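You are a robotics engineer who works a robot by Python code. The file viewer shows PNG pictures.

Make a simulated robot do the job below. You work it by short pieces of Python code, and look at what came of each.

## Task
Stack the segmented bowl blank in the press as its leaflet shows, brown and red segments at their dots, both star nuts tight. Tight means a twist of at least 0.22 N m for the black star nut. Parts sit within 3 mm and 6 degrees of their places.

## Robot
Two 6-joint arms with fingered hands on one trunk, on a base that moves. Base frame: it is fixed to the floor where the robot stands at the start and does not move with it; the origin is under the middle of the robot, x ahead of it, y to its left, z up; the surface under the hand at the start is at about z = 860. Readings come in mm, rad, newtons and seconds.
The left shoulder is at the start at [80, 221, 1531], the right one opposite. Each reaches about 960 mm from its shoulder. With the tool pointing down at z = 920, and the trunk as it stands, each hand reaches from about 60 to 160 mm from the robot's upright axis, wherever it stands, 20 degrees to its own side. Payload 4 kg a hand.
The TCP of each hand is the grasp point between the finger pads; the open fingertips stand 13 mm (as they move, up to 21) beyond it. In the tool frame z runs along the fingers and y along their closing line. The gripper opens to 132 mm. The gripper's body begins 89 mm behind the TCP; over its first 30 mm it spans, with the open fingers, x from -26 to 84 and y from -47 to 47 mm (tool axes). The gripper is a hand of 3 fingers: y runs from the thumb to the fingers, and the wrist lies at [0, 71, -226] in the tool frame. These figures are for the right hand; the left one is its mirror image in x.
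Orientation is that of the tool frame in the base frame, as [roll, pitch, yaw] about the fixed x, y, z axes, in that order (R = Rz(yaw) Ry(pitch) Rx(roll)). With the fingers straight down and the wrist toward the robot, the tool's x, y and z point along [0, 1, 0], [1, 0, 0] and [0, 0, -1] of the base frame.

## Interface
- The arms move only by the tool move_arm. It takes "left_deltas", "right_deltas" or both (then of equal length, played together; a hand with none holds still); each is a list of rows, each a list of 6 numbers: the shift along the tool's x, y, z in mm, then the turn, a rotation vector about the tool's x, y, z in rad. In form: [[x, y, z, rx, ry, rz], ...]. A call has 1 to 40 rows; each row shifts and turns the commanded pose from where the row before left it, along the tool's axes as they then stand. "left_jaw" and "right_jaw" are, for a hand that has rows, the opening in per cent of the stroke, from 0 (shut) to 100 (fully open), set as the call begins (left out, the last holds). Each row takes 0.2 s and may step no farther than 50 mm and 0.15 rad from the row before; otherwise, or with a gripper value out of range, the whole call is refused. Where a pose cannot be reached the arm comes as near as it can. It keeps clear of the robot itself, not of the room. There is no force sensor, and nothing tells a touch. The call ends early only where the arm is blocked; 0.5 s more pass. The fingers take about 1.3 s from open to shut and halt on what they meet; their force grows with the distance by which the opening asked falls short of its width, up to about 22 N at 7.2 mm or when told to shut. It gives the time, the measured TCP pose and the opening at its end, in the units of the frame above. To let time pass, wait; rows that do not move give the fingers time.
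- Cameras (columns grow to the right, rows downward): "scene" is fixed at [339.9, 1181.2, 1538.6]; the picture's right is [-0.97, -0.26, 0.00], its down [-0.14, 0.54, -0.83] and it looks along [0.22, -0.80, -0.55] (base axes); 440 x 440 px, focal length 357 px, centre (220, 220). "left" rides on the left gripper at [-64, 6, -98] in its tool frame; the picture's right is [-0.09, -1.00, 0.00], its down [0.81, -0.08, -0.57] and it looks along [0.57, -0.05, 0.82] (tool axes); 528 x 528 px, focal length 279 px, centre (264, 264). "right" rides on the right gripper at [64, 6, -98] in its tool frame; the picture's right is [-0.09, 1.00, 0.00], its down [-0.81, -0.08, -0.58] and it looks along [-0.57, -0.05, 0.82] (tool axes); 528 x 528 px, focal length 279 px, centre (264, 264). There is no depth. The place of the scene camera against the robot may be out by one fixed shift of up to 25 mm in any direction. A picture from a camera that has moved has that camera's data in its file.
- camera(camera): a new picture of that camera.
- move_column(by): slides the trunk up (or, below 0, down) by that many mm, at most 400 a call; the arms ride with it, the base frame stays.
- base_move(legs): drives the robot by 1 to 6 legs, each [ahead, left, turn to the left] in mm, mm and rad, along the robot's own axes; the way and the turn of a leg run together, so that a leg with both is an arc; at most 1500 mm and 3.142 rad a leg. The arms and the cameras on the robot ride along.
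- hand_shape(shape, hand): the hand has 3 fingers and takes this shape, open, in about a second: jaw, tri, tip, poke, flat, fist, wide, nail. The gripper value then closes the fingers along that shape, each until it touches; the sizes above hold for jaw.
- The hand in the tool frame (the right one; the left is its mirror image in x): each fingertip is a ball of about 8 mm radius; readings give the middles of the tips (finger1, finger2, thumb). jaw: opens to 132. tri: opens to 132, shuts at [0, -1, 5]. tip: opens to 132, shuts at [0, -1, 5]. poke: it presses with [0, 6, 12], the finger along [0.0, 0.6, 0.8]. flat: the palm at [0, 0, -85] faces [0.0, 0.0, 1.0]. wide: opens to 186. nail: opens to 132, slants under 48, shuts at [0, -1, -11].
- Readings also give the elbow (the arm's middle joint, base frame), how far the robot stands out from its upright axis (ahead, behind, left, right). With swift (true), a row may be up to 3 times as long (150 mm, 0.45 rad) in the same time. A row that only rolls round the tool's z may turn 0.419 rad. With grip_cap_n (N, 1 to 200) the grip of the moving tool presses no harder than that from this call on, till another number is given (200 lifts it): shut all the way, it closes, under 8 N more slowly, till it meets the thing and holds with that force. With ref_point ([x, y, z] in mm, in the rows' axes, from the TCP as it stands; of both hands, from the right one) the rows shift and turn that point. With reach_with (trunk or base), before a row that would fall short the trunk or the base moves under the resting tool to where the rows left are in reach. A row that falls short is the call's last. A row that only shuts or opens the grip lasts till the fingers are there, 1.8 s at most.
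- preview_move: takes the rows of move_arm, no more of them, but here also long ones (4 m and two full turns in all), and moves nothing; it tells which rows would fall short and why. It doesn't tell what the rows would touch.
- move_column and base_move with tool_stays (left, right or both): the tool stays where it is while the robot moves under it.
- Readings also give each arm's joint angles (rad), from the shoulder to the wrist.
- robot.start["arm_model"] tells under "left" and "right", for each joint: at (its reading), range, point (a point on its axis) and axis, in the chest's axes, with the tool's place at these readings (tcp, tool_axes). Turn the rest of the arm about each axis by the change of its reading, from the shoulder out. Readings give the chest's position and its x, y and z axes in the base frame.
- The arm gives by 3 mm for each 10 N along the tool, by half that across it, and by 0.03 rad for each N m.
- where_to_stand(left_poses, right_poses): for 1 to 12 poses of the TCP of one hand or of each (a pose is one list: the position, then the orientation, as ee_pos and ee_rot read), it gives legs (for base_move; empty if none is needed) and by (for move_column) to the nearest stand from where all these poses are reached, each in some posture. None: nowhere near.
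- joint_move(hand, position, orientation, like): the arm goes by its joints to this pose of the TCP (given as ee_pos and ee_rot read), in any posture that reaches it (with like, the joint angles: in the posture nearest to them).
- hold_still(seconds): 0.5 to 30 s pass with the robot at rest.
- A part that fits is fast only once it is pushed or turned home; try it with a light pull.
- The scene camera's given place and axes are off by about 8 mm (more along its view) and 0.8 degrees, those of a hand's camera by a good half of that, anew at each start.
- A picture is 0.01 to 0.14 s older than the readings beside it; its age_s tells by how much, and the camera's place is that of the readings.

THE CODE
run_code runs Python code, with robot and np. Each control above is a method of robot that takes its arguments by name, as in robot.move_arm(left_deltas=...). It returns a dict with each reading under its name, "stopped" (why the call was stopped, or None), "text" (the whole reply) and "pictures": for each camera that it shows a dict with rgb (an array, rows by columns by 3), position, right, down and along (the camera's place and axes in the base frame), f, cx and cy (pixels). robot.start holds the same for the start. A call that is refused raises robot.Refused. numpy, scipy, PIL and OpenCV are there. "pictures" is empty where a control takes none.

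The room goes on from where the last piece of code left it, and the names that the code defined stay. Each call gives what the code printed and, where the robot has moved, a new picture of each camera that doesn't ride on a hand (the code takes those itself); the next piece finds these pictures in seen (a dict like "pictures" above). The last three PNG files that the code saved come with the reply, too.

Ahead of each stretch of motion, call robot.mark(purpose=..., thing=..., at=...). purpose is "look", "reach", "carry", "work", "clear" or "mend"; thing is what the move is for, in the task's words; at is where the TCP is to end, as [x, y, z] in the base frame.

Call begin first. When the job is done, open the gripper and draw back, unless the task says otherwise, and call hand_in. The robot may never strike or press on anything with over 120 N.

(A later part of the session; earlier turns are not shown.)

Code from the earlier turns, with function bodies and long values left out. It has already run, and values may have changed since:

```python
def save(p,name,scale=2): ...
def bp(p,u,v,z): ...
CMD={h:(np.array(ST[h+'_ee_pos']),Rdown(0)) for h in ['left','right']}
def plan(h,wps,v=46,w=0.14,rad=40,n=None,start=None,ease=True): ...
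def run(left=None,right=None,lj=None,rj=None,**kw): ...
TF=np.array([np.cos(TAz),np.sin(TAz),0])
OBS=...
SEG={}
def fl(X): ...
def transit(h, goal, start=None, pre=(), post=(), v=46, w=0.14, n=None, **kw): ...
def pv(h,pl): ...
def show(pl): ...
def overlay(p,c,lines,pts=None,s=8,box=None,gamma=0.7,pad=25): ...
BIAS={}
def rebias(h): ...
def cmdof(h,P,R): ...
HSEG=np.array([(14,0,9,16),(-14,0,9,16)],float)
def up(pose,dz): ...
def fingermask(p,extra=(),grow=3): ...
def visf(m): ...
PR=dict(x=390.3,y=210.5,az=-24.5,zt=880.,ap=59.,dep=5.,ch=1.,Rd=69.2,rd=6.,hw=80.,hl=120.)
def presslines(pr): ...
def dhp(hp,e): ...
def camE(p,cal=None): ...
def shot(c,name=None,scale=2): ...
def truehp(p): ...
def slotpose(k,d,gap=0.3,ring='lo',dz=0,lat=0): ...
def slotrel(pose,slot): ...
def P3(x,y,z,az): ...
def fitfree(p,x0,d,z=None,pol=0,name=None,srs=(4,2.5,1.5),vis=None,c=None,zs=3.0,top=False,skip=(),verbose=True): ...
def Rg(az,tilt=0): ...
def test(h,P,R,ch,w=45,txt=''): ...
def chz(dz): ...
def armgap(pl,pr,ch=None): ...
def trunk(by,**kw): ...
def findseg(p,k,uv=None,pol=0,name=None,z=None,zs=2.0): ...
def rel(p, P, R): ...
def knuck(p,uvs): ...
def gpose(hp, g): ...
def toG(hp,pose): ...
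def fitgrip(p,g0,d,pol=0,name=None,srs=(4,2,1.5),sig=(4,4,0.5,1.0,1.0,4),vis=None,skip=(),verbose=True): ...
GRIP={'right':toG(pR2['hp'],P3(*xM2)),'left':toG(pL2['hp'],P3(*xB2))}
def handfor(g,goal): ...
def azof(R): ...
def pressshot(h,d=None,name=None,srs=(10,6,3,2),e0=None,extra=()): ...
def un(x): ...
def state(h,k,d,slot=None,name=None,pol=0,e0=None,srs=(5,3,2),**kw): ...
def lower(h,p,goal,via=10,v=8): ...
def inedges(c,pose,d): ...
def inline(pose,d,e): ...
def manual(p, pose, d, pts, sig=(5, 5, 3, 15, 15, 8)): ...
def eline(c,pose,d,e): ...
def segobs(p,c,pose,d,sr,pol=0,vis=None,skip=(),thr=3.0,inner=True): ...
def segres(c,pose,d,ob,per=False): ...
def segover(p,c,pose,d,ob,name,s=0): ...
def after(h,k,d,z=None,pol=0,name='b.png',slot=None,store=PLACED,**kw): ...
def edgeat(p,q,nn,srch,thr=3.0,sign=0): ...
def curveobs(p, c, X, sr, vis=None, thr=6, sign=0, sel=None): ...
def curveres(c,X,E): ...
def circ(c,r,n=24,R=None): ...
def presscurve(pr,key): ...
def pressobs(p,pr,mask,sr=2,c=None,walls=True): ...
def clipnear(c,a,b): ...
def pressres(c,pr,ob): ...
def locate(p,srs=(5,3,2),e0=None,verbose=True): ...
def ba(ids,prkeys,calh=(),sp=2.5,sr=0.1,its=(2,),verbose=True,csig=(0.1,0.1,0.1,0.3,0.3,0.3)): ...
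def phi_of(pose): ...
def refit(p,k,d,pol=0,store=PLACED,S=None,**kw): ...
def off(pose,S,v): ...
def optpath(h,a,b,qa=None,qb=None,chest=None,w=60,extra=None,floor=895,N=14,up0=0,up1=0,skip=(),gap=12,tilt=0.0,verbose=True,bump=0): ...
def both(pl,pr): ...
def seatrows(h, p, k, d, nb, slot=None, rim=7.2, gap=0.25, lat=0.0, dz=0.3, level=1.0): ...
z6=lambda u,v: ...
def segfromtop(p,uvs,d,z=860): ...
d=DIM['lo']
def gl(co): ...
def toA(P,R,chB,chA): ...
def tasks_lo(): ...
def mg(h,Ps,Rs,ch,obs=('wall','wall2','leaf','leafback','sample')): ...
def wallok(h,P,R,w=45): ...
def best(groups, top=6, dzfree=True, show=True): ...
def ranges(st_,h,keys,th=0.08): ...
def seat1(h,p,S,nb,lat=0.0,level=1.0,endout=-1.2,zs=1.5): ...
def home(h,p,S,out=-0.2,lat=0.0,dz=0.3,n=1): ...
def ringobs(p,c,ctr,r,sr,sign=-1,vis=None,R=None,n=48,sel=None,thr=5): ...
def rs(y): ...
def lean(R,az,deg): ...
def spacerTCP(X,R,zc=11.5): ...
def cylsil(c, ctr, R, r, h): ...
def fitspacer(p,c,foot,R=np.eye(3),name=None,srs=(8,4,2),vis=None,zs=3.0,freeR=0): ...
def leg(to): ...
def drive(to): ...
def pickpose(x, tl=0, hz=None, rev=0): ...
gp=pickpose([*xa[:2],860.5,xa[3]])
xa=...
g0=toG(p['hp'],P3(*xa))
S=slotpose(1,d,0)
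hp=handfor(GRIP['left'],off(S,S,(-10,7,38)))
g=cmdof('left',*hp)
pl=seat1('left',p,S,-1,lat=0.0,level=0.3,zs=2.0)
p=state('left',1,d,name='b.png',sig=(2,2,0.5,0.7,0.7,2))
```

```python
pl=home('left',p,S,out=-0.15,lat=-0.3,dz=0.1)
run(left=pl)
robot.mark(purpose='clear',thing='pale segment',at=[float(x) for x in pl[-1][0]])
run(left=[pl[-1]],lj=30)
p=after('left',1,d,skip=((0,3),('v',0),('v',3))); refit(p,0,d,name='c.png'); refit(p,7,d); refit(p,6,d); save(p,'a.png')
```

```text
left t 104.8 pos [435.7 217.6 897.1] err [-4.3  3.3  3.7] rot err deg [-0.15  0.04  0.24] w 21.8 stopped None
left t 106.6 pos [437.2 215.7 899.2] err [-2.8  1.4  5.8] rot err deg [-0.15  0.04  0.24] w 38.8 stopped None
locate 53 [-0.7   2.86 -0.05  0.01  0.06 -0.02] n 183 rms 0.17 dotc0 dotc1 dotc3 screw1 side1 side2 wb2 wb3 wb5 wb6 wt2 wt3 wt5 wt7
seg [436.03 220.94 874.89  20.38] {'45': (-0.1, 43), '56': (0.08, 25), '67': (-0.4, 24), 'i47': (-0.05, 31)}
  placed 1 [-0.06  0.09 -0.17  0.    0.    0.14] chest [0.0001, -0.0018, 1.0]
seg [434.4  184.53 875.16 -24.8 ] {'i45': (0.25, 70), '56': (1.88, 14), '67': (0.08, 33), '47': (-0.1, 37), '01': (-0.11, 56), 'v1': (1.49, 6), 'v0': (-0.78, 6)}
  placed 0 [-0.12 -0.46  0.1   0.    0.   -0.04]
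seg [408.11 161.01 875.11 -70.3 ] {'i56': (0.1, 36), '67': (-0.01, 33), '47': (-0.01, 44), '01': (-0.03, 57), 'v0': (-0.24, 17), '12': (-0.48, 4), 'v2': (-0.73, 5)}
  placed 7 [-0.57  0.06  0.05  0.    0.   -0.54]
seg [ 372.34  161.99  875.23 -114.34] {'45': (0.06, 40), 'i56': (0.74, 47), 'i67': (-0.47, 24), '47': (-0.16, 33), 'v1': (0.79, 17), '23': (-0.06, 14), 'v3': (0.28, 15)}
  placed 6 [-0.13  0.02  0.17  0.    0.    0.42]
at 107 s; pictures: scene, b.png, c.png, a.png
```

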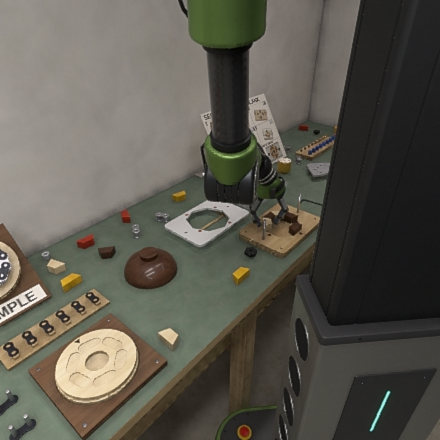

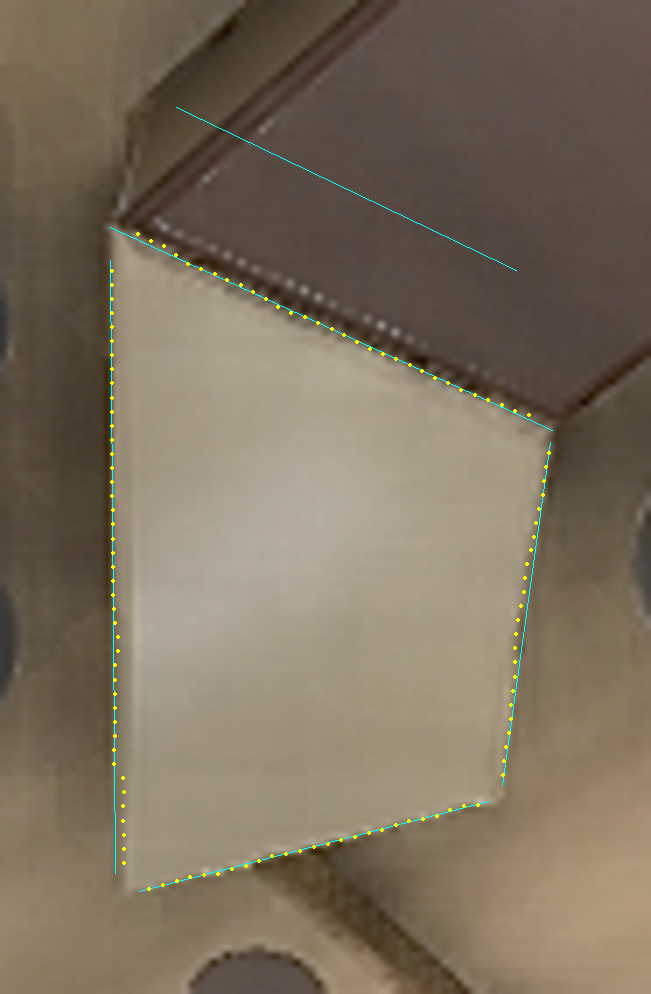

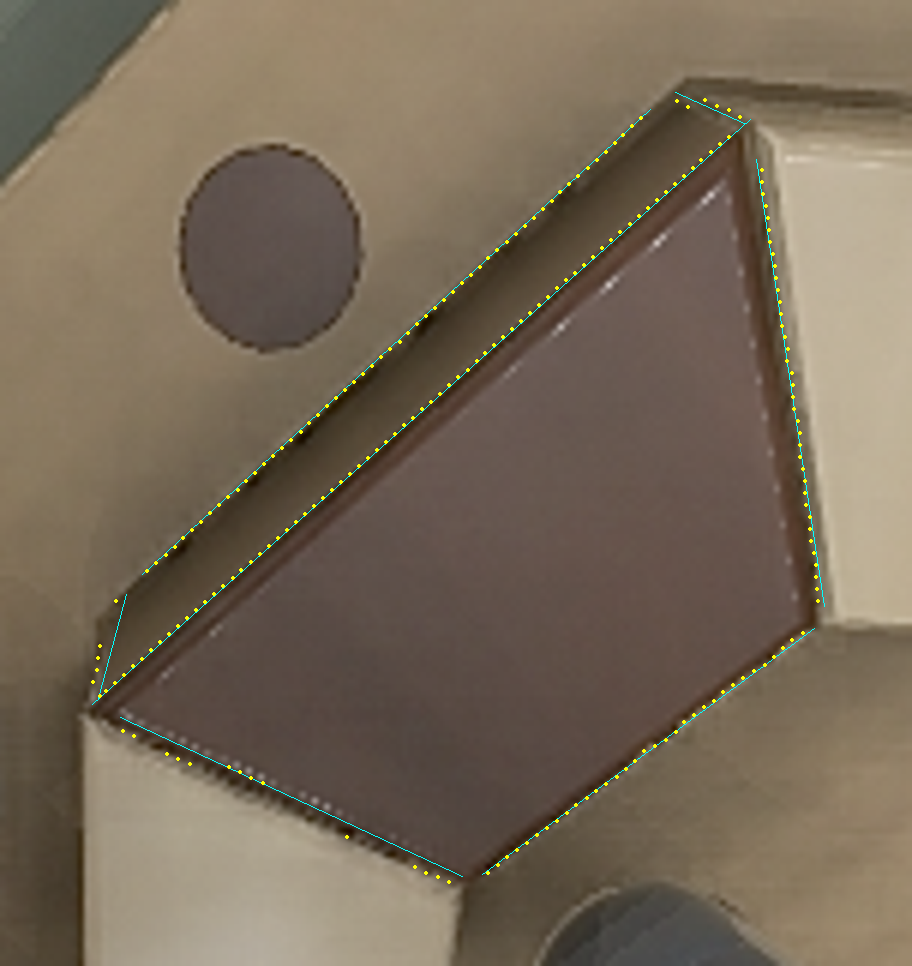

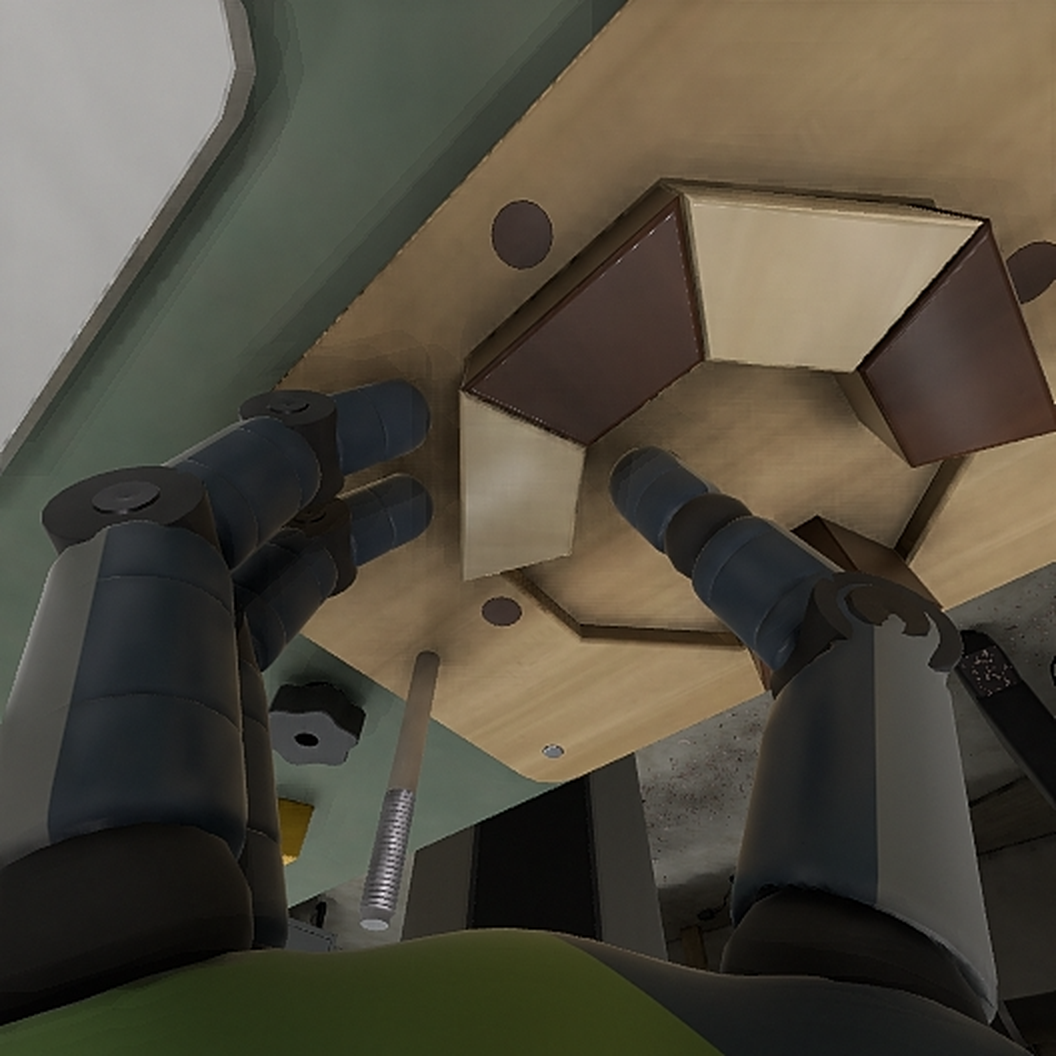

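```python
for k in ['B4','M4','R3','R4','Y2','Y3','Y4']: SEG[k]=SEG[k]+[-7,-1.5,0]
rebias('left')
s=SEG['B4']; gp=pickpose([s[0],s[1],860.5,s[2]],-7); hov=cmdof('left',*up(gp,38))
pl=transit('left',hov,pre=[up(CMD['left'],26)],width=42,floor=888,gap=16,up0=15,up1=20,N=14)
show(pl)
if pv('left',pl):
    robot.mark(purpose='reach',thing='brown segment',at=[float(x) for x in gp[0]])
    run(left=pl,lj=33)
    p=shot('left','a.png')
```

```text
left clear {'bowl': 16, 'press': 24, 'ring': 7, 'floor': 12} margin 0.08 self 147.0 tilt 14.0 zmax 941.0 len 543.0 503.0
[440. 214. 915.] az 19 tilt 1
[456. 219. 937.] az 12 tilt 2
[495. 231. 940.] az 5 tilt 3
[536. 244. 938.] az -1 tilt 5
[577. 258. 934.] az -6 tilt 7
[617. 273. 931.] az -12 tilt 8
[657. 288. 928.] az -17 tilt 10
[697. 304. 925.] az -23 tilt 12
[737. 321. 924.] az -28 tilt 13
[775. 340. 923.] az -34 tilt 14
[812. 363. 923.] az -40 tilt 14
[844. 391. 925.] az -46 tilt 13
[865. 429. 926.] az -53 tilt 11
[874. 462. 922.] az -60 tilt 8
[874. 468. 915.] az -64 tilt 7
every row is in reach
left t 111.1 pos [872.3 469.7 919.9] err [-2.1  1.3  4.4] rot err deg [0.13 0.08 0.28] w 42.6 stopped None
at 111 s; pictures: scene, a.png
```

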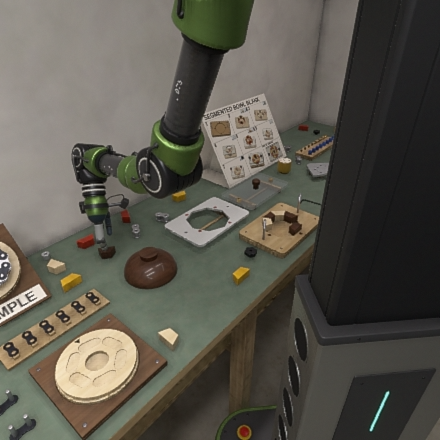

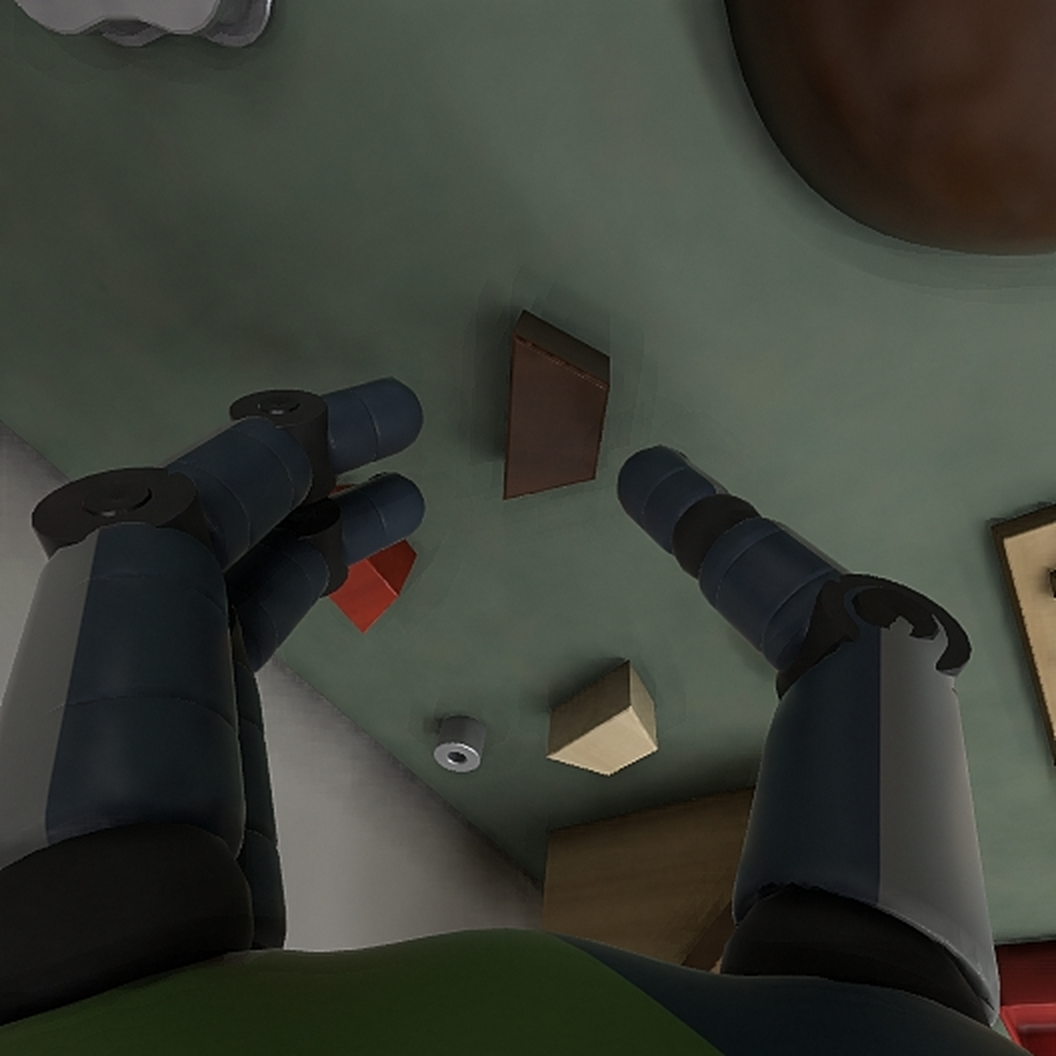

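```python
vm=visf(fingermask(p,grow=1)); c_=camE(p)
xa=segfromtop(p,np.array([(516,335),(504,498),(595,478),(608,387)])/2,d); xb=segfromtop(p,np.array([(549,757),(631,708),(657,747),(608,775)])/2,d); print(xa,xb)
xa=fitfree(p,xa,d,860,name='a.png',vis=vm,srs=(3,2,1.5)); xb=fitfree(p,xb,d,860,name='b.png',vis=vm,srs=(3,2,1.5))
SEG['B4']=xa[[0,1,3]]; SEG['M4']=xb[[0,1,3]]
X=bp(c_,457/2,757/2,875.1); S2,_=fitspacer(p,c_,[X[0],X[1],860],name='c.png',srs=(3,2),zs=1)
print('wall',[(bp(c_,u/2,v/2,860)@TF).round(1) for u,v in ((5,425),(280,665),(535,888))],'S2 f',S2@TF, fl(S2))
print('sample foot',[bp(c_,u/2,v/2,860).round() for u,v in ((548,830),(752,788),(543,890))])
print('board',[bp(c_,u/2,v/2,860).round() for u,v in ((992,522),(1056,503))])
print('R4',[bp(c_,u/2,v/2,884).round() for u,v in ((364,632),(398,596),(367,560))])
print('bowl',[bp(c_,u/2,v/2,860).round() for u,v in ((725,5),(790,165),(1000,252))])
```

```text
[868.997 474.929 -62.481] [974.24  571.626 -97.344]
seg [868.24 474.39 861.94 -62.3 ] {'45': (-0.05, 38), '56': (0.12, 20), '67': (-0.24, 21), 'i47': (-0.14, 25), '03': (-0.05, 21), 'v0': (0.19, 5), 'v3': (-0.21, 6)}
seg [971.04 569.08 862.76 -97.75] {'i45': (-0.54, 21), '56': (0.02, 14), '67': (-0.05, 12), 'i47': (0.22, 9), '01': (0.23, 21), 'v1': (-0.01, 10), '03': (0.0, 9), 'v3': (-0.18, 10)}
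spacer [1036.47  530.15  860.55] [-0.55 -0.05  0.55  0.   -0.  ] 48 24 rms 0.23
wall [np.float64(761.5), np.float64(763.6), np.float64(767.5)] S2 f 710.489353236249 [710.489 922.246]
sample foot [array([1087.,  612.,  860.]), array([982., 663., 860.]), array([1153.,  651.,  860.])]
board [array([826., 612., 860.]), array([811., 620., 860.])]
R4 [array([977., 462., 884.]), array([952., 465., 884.]), array([944., 449., 884.])]
bowl [array([777., 455., 860.]), array([790., 488., 860.]), array([777., 543., 860.])]
at 111 s; pictures: a.png, b.png, c.png
```

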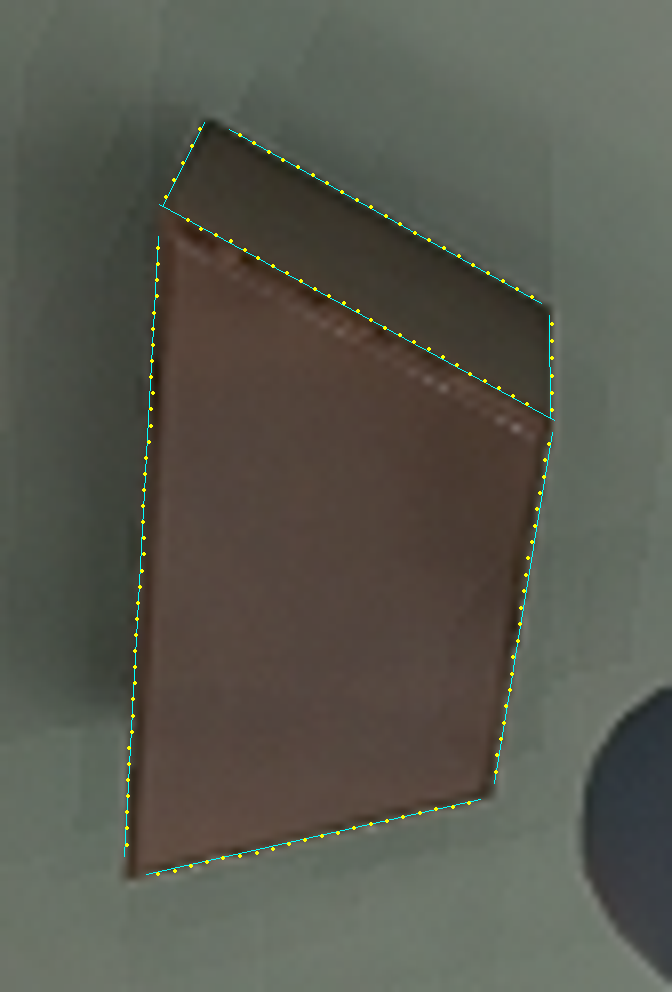

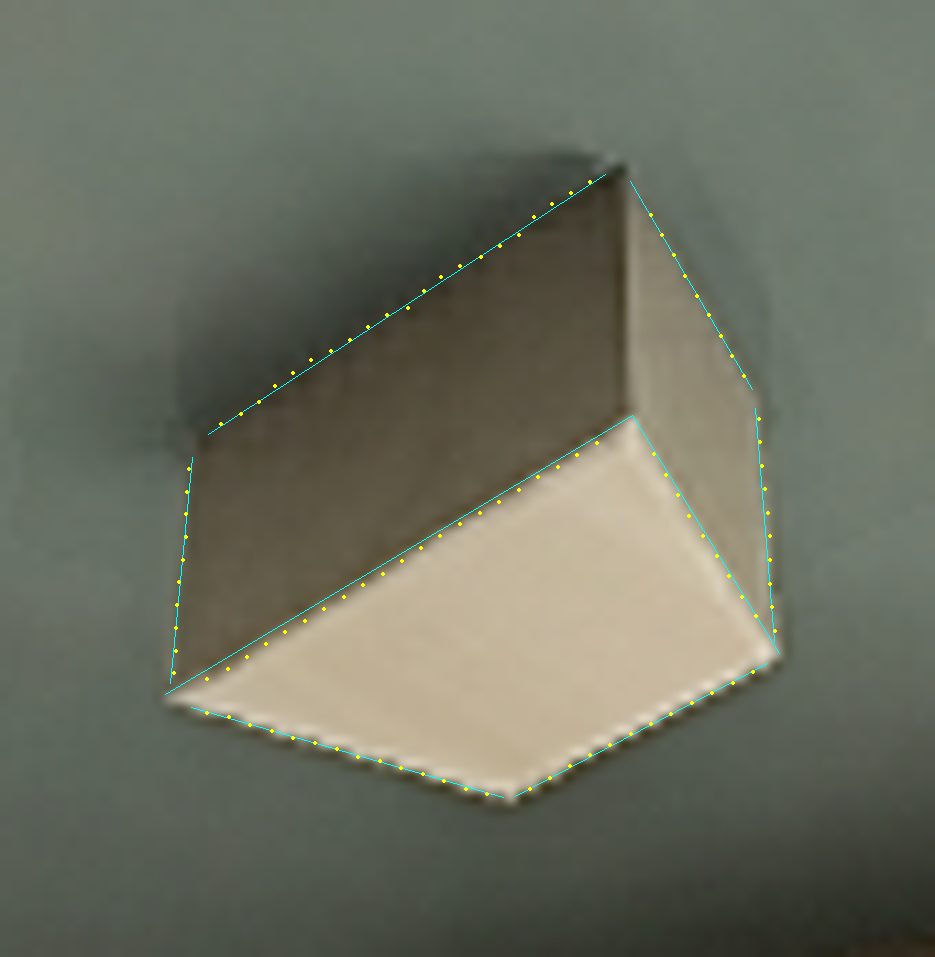

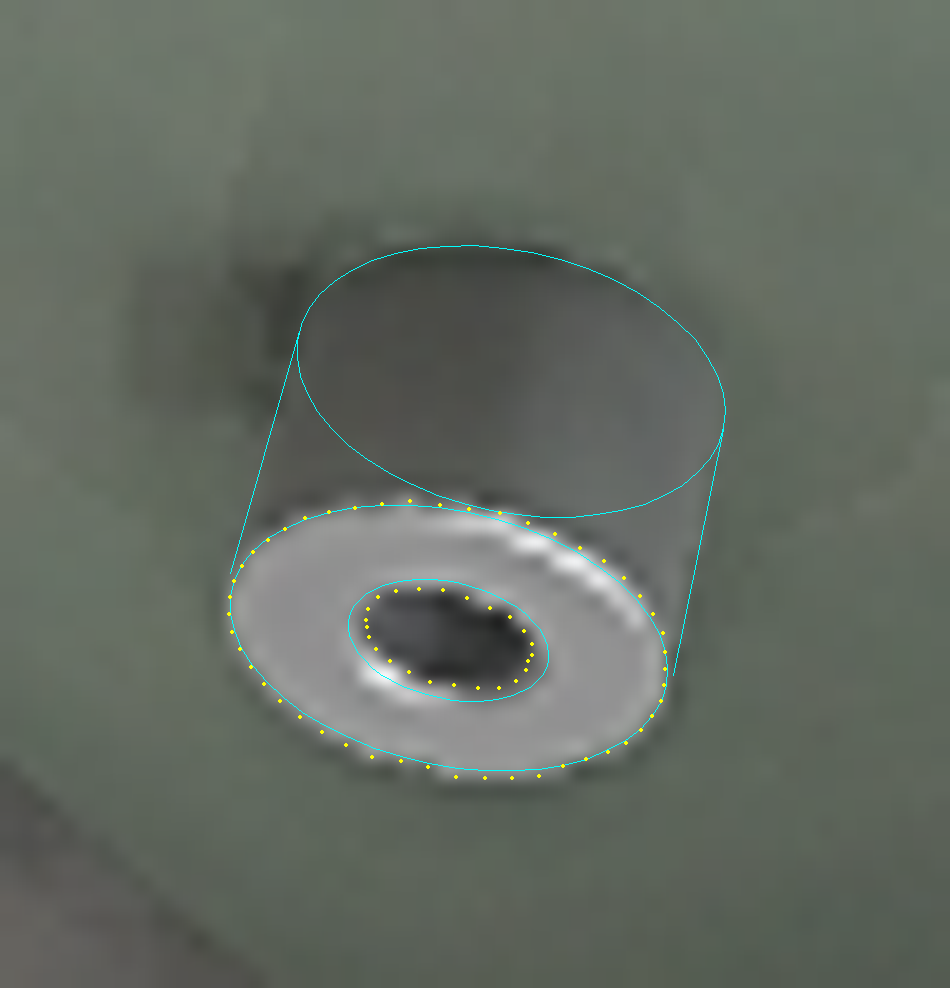

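```python
OBS['wall']=lambda X:763-X@TF
def godown(h,p,gp,n=2,lead=10):
    g=rel(p,*gp); mid=(np.r_[g[0][:2],CMD[h][0][2]-lead],g[1])
    return plan(h,[mid],n=1)+plan(h,[g],start=mid,n=n,ease=False)
gp=pickpose([*xa[:2],861.9,xa[3]],-7)
run(left=godown('left',p,gp))
p=shot('left','a.png'); xa=fitfree(p,xa[[0,1,3]],d,861,name='b.png',vis=visf(fingermask(p,grow=1)),srs=(5,3,1.5))
g0=toG(p['hp'],P3(*xa)); print(g0[0],azof(p['hp'][1][None])-xa[3], 'height',p['hp'][0][2]-xa[2])
```

```text
left t 112.2 pos [867.4 477.2 883.1] err [-3.4  3.9  4.5] rot err deg [-0.06  0.16  0.08] w 42.6 stopped None
seg [867.47 475.09 860.56 -62.06] {'45': (-0.12, 44), '56': (0.11, 24), '67': (-0.32, 24), 'i47': (-0.01, 32), '03': (-0.08, 26), 'v0': (0.04, 9), 'v3': (-0.14, 9)}
[-0.09  -1.859 22.528] [-0.264] height 22.583186945850684
at 112 s; pictures: scene, a.png, b.png
```

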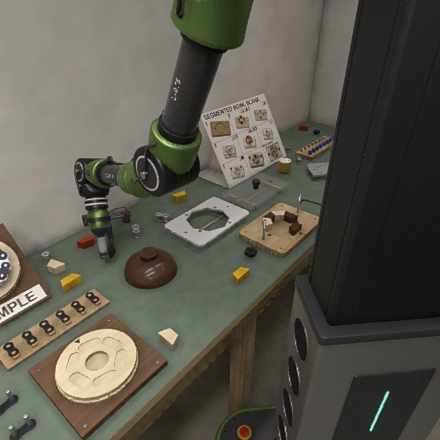

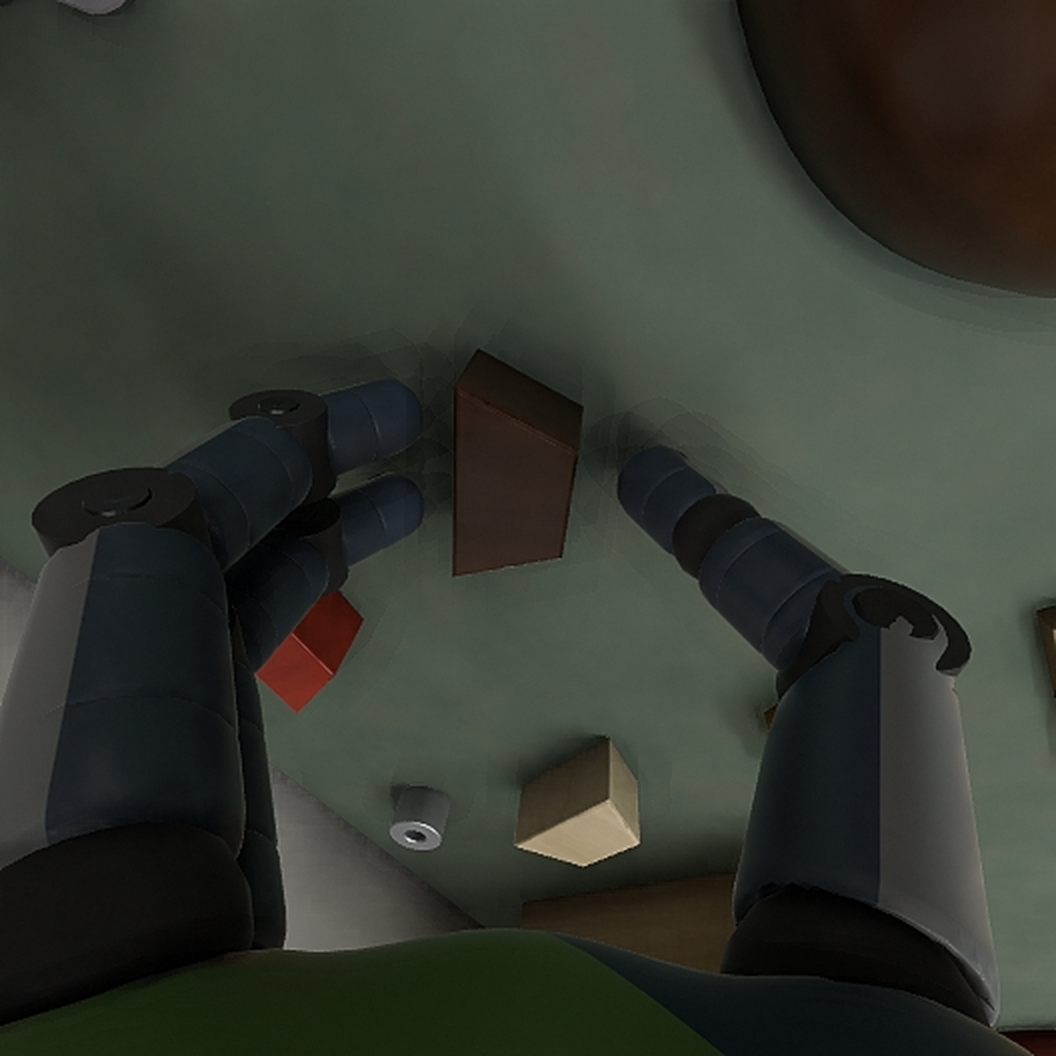

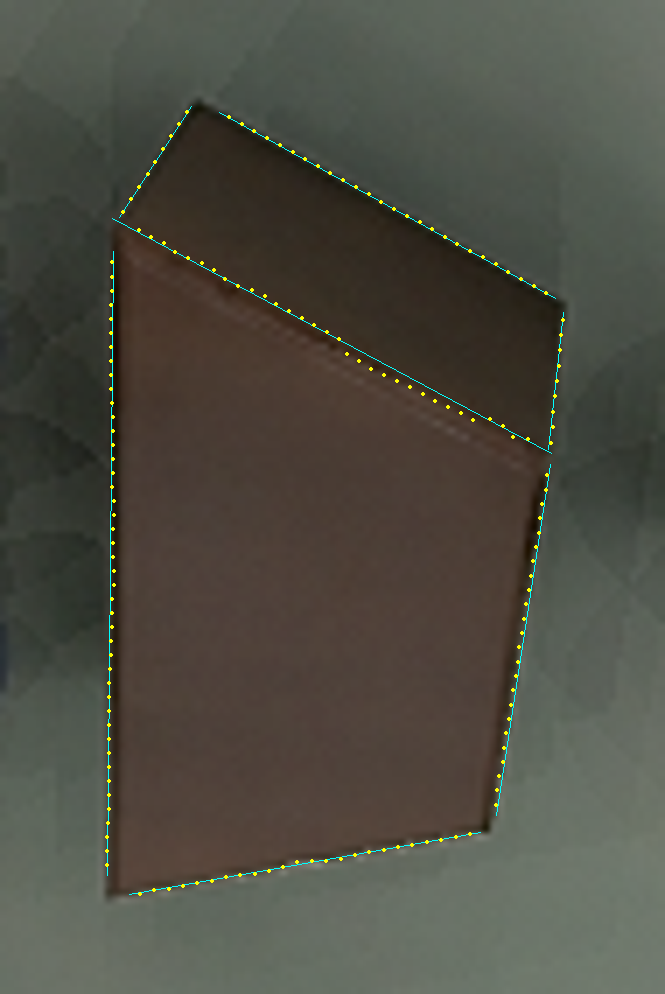

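```python
run(left=[CMD['left']],lj=0,grip_cap_n=10)
p=shot('left'); GRIP['left']=fitgrip(p,g0,d,sig=(4,4,0.5,0.7,0.7,4)); print(GRIP['left'][0])
BIAS['left']=(np.array([2.5,-4.5,-6.0]),np.eye(3))
S=slotpose(2,d,0); hp=handfor(GRIP['left'],off(S,S,(-10.5,7,38))); g=cmdof('left',*hp)
pl=transit('left',g,pre=[up(CMD['left'],24)],width=23,extra=HSEG,floor=892,gap=16,up0=15,up1=25,N=16)
show(pl)
if pv('left',pl):
    robot.mark(purpose='carry',thing='brown segment',at=[float(x) for x in hp[0]])
    run(left=pl)
    p=pressshot('left',d,None,e0=np.r_[0,2,0,0,0,0],srs=(12,7,4,2))
    GRIP['left']=fitgrip(p,GRIP['left'],d,name='b.png')
    print(slotrel(gpose(truehp(p),GRIP['left']),S))
    overlay(p,camE(p),presslines(PR),s=2,box=(0,0,528,528)).save('a.png')
```

```text
left t 113.6 pos [867.2 477.3 883. ] err [-3.6  4.   4.4] rot err deg [-0.06  0.16  0.08] w 22.6 stopped None
grip change [ 0.16  0.09  0.54 -0.21  0.62  0.25] {'45': (0.06, 43), '56': (0.08, 24), 'i47': (0.03, 31), '23': (0.09, 21), 'v2': (-0.08, 12), '03': (-0.06, 27), 'v0': (0.06, 9)}
[-0.068 -1.821 21.992]
left clear {'rod1': 16, 'bowl': 21, 'press': 22, 'ring': 4, 'floor': -14} margin 0.08 self 93.0 tilt 27.0 zmax 981.0 len 614.0 526.0
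[871. 473. 901.] az -63 tilt 7
[876. 468. 945.] az -61 tilt 14
[869. 458. 974.] az -57 tilt 21
[851. 441. 981.] az -51 tilt 25
[823. 423. 980.] az -43 tilt 27
[792. 405. 977.] az -34 tilt 27
[759. 387. 974.] az -26 tilt 26
[725. 370. 972.] az -17 tilt 25
[691. 353. 971.] az -9 tilt 24
[657. 336. 970.] az -1 tilt 22
[622. 320. 969.] az 7 tilt 21
[587. 304. 969.] az 15 tilt 19
[552. 288. 970.] az 23 tilt 17
[518. 273. 970.] az 30 tilt 15
[484. 260. 969.] az 38 tilt 14
[452. 247. 966.] az 46 tilt 12
[424. 239. 958.] az 53 tilt 10
[406. 235. 941.] az 61 tilt 8
[403. 235. 929.] az 65 tilt 8
every row is in reach
left t 118.7 pos [399.6 236.5 934.3] err [-3.3  1.3  5.2] rot err deg [-0.23  0.12  0.15] w 22.6 stopped None
locate 57 [-2.05  2.11 -0.7   0.07 -0.03 -0.01] n 144 rms 0.13 dotc0 dotc1 dotc3 screw0 screw2 side1 side2 side3 wb5 wt5
grip change [-0.06  0.04 -0.19  0.72  0.09  0.49] {'45': (-0.11, 39), '56': (-0.06, 24), 'i47': (-0.02, 32), '23': (0.16, 22), 'v2': (-0.02, 11), '03': (0.07, 26), 'v0': (0.75, 9)}
[-12.75   9.55  36.81   0.7    0.28   0.76]
at 119 s; pictures: scene, b.png, a.png
```

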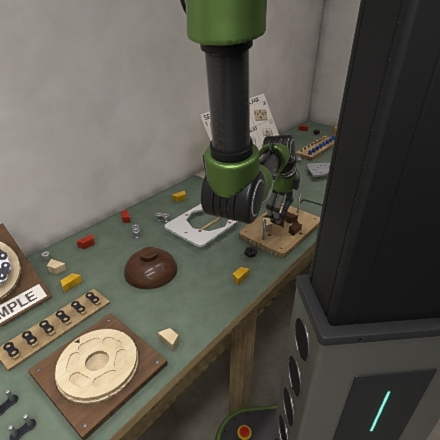

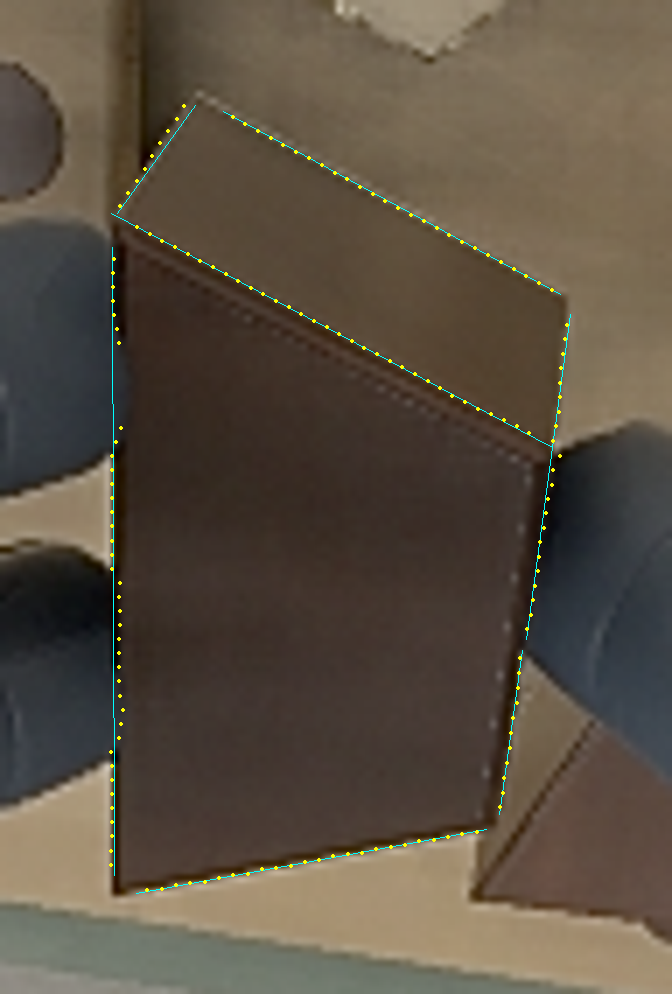

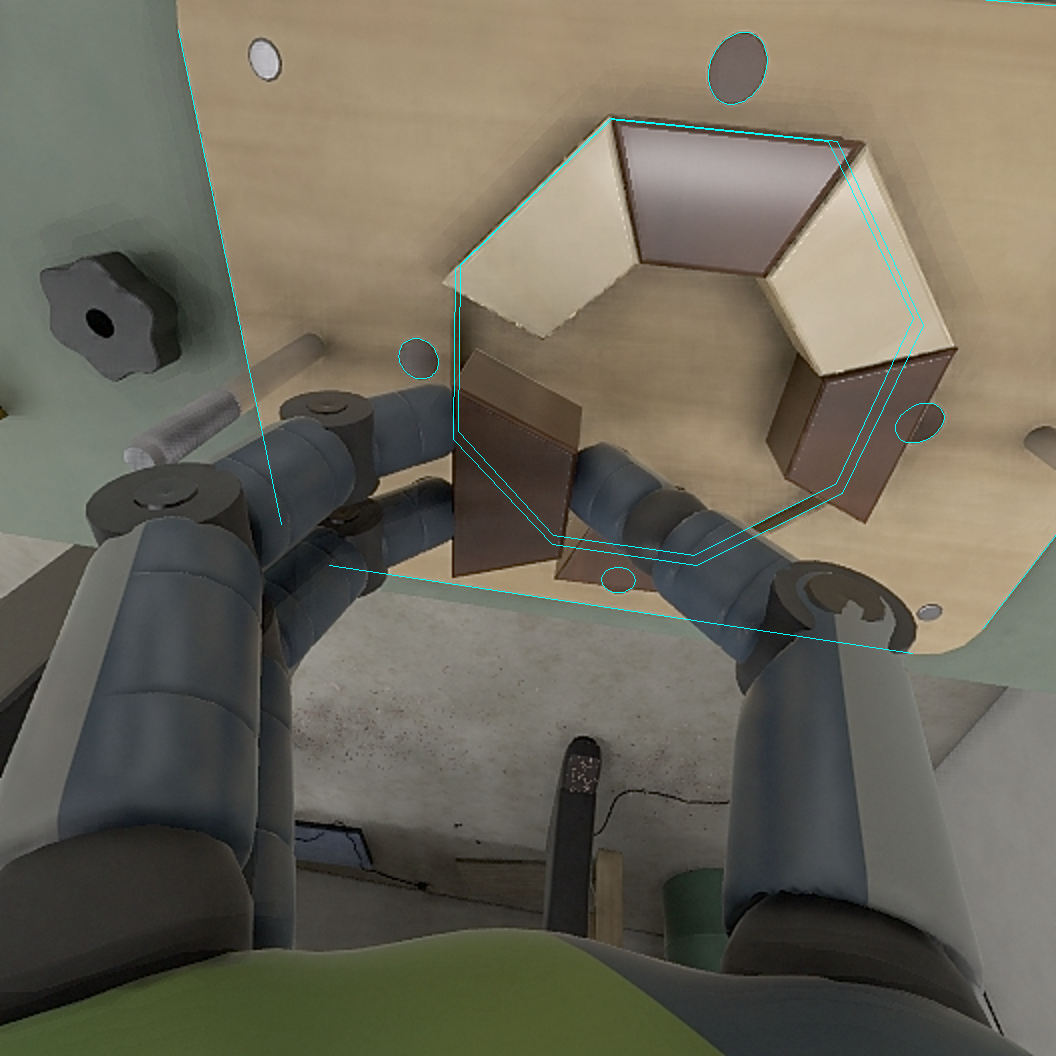

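```python
pl=seat1('left',p,S,-1,lat=-0.5,level=0.3,zs=2.8)
run(left=pl)
p=state('left',2,d,name='b.png',sig=(2,2,0.5,0.7,0.7,2),skip=((0,3),('v',0),('v',3))); save(p,'a.png')
```

```text
from [-12.75   9.55  36.81   0.7    0.28   0.76] rows 7
left t 120.4 pos [412.7 243.4 898.1] err [-3.6  1.7  3.3] rot err deg [-0.04 -0.06  0.28] w 23.2 stopped None
locate 58 [-1.7   2.14  0.95  0.05 -0.11  0.12] n 140 rms 0.2 dotc0 screw0 screw2 side0 side1 side2 wb3 wt3
grip change [-0.28  0.49 -0.29 -0.45 -0.04 -0.02] {'45': (-0.03, 40), '56': (-0.1, 24), 'i47': (0.28, 32), '23': (-0.05, 15), 'v2': (-0.14, 11)}
  in slot 2 out,lat,z,tilts,yaw [-0.25  0.95  1.48 -0.12 -0.08  0.1 ] chest [0.0, -0.0016, 1.0]
at 120 s; pictures: scene, b.png, a.png
```

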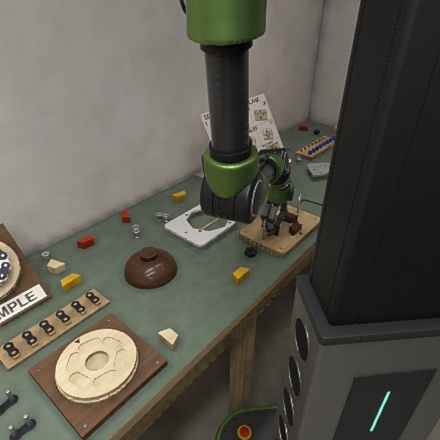

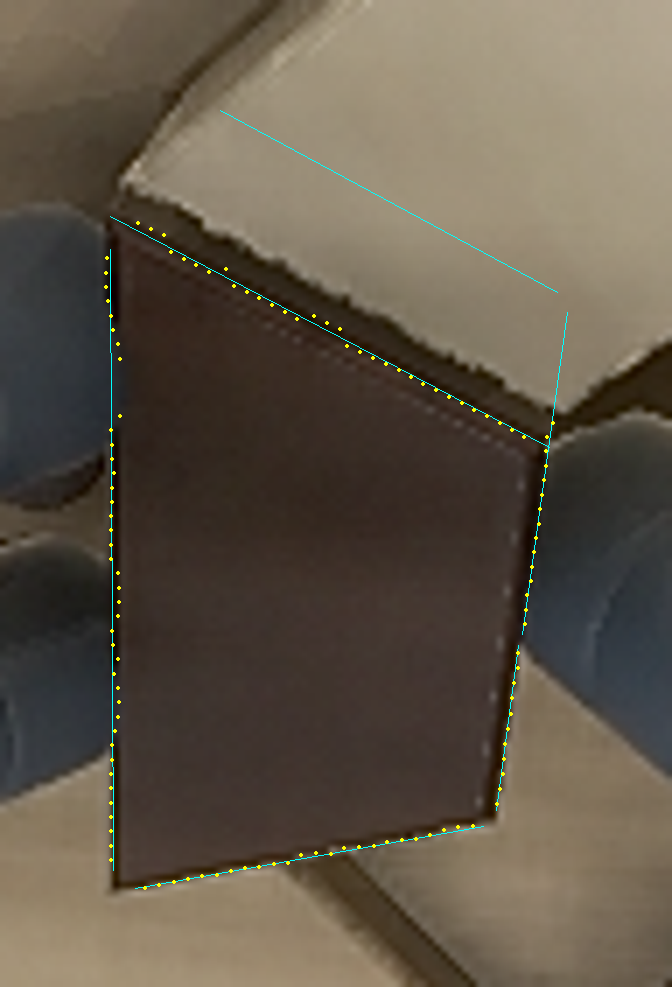

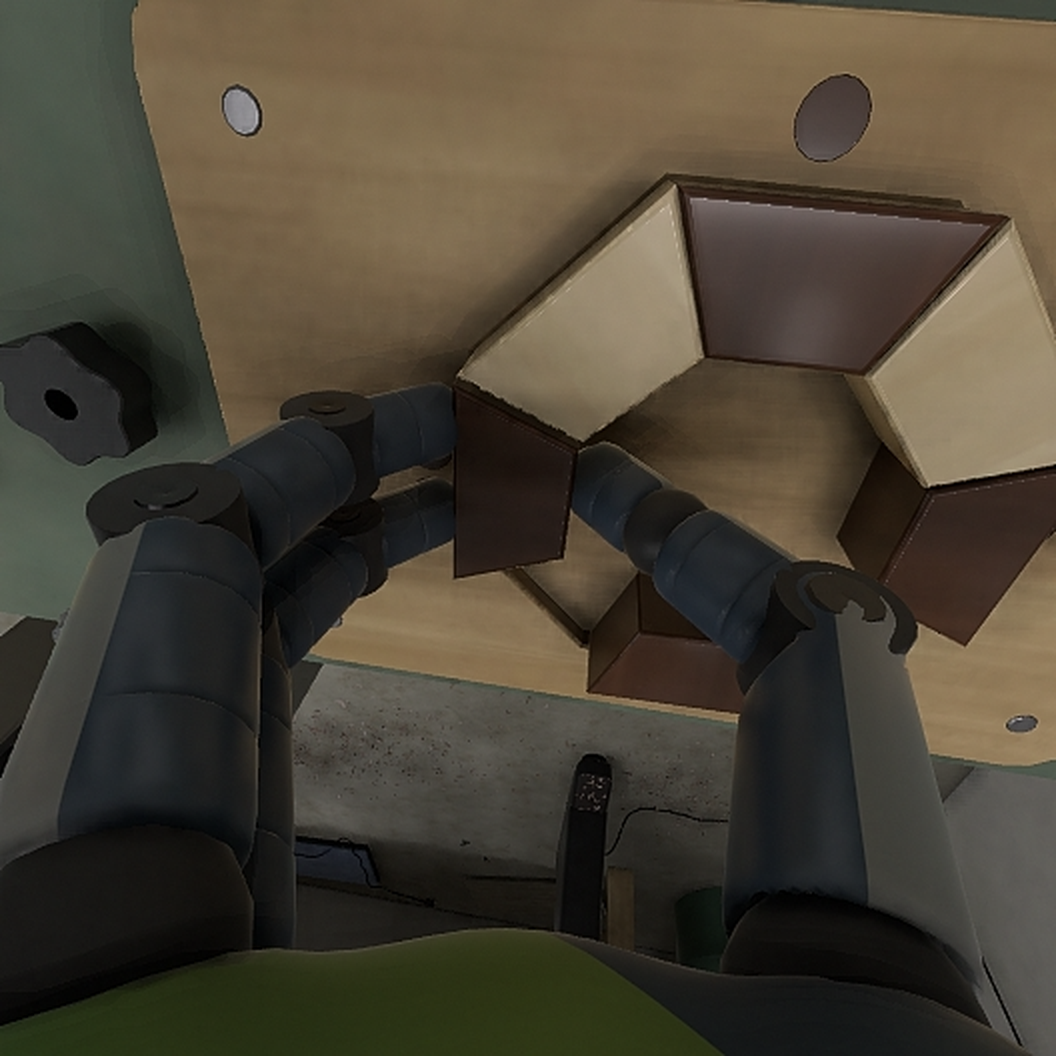

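```python
pl=home('left',p,S,out=-0.25,lat=-0.4,dz=0.3)
run(left=pl)
robot.mark(purpose='clear',thing='brown segment',at=[float(x) for x in pl[-1][0]])
run(left=[pl[-1]],lj=25)
p=after('left',2,d,skip=((0,3),('v',0),('v',3))); refit(p,1,d); refit(p,4,d,name='c.png',vis=visf(fingermask(p,grow=1))); save(p,'a.png')
```

```text
left t 121.0 pos [413.5 242.9 896.9] err [-4.   1.8  3.3] rot err deg [-0.04 -0.06  0.28] w 22.8 stopped None
left t 122.4 pos [416.1 244.2 895.8] err [-1.4  3.1  2.2] rot err deg [-0.04 -0.06  0.17] w 32.3 stopped None
locate 59 [-2.37  1.25  0.77 -0.02 -0.1  -0.  ] n 158 rms 0.16 dotc0 screw0 screw2 side0 side1 side2 wb3 wt3
seg [411.81 246.92 875.37  65.19] {'45': (0.09, 43), '56': (0.44, 24), 'i47': (-0.77, 32), '23': (0.02, 14), 'v2': (-0.07, 11)}
  placed 2 [-0.31 -0.29  0.32  0.    0.   -0.05] chest [0.0, -0.0016, 1.0]
seg [435.61 220.52 874.9   20.22] {'i45': (0.3, 67), '56': (0.19, 31), '67': (-0.56, 33), '47': (-0.06, 37), '01': (-0.47, 56), 'v1': (1.18, 9), 'v0': (-1.33, 3)}
  placed 1 [-0.6  -0.16 -0.16  0.    0.   -0.02]
seg [348.69 223.05 875.14 156.59] {'45': (0.06, 25), 'i67': (-1.32, 9), 'i47': (0.84, 16), '23': (0.34, 8), '03': (-0.07, 16), 'v0': (-0.1, 13)}
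  placed 4 [-0.01  1.38  0.09  0.    0.    1.35]
at 122 s; pictures: scene, b.png, c.png, a.png
```

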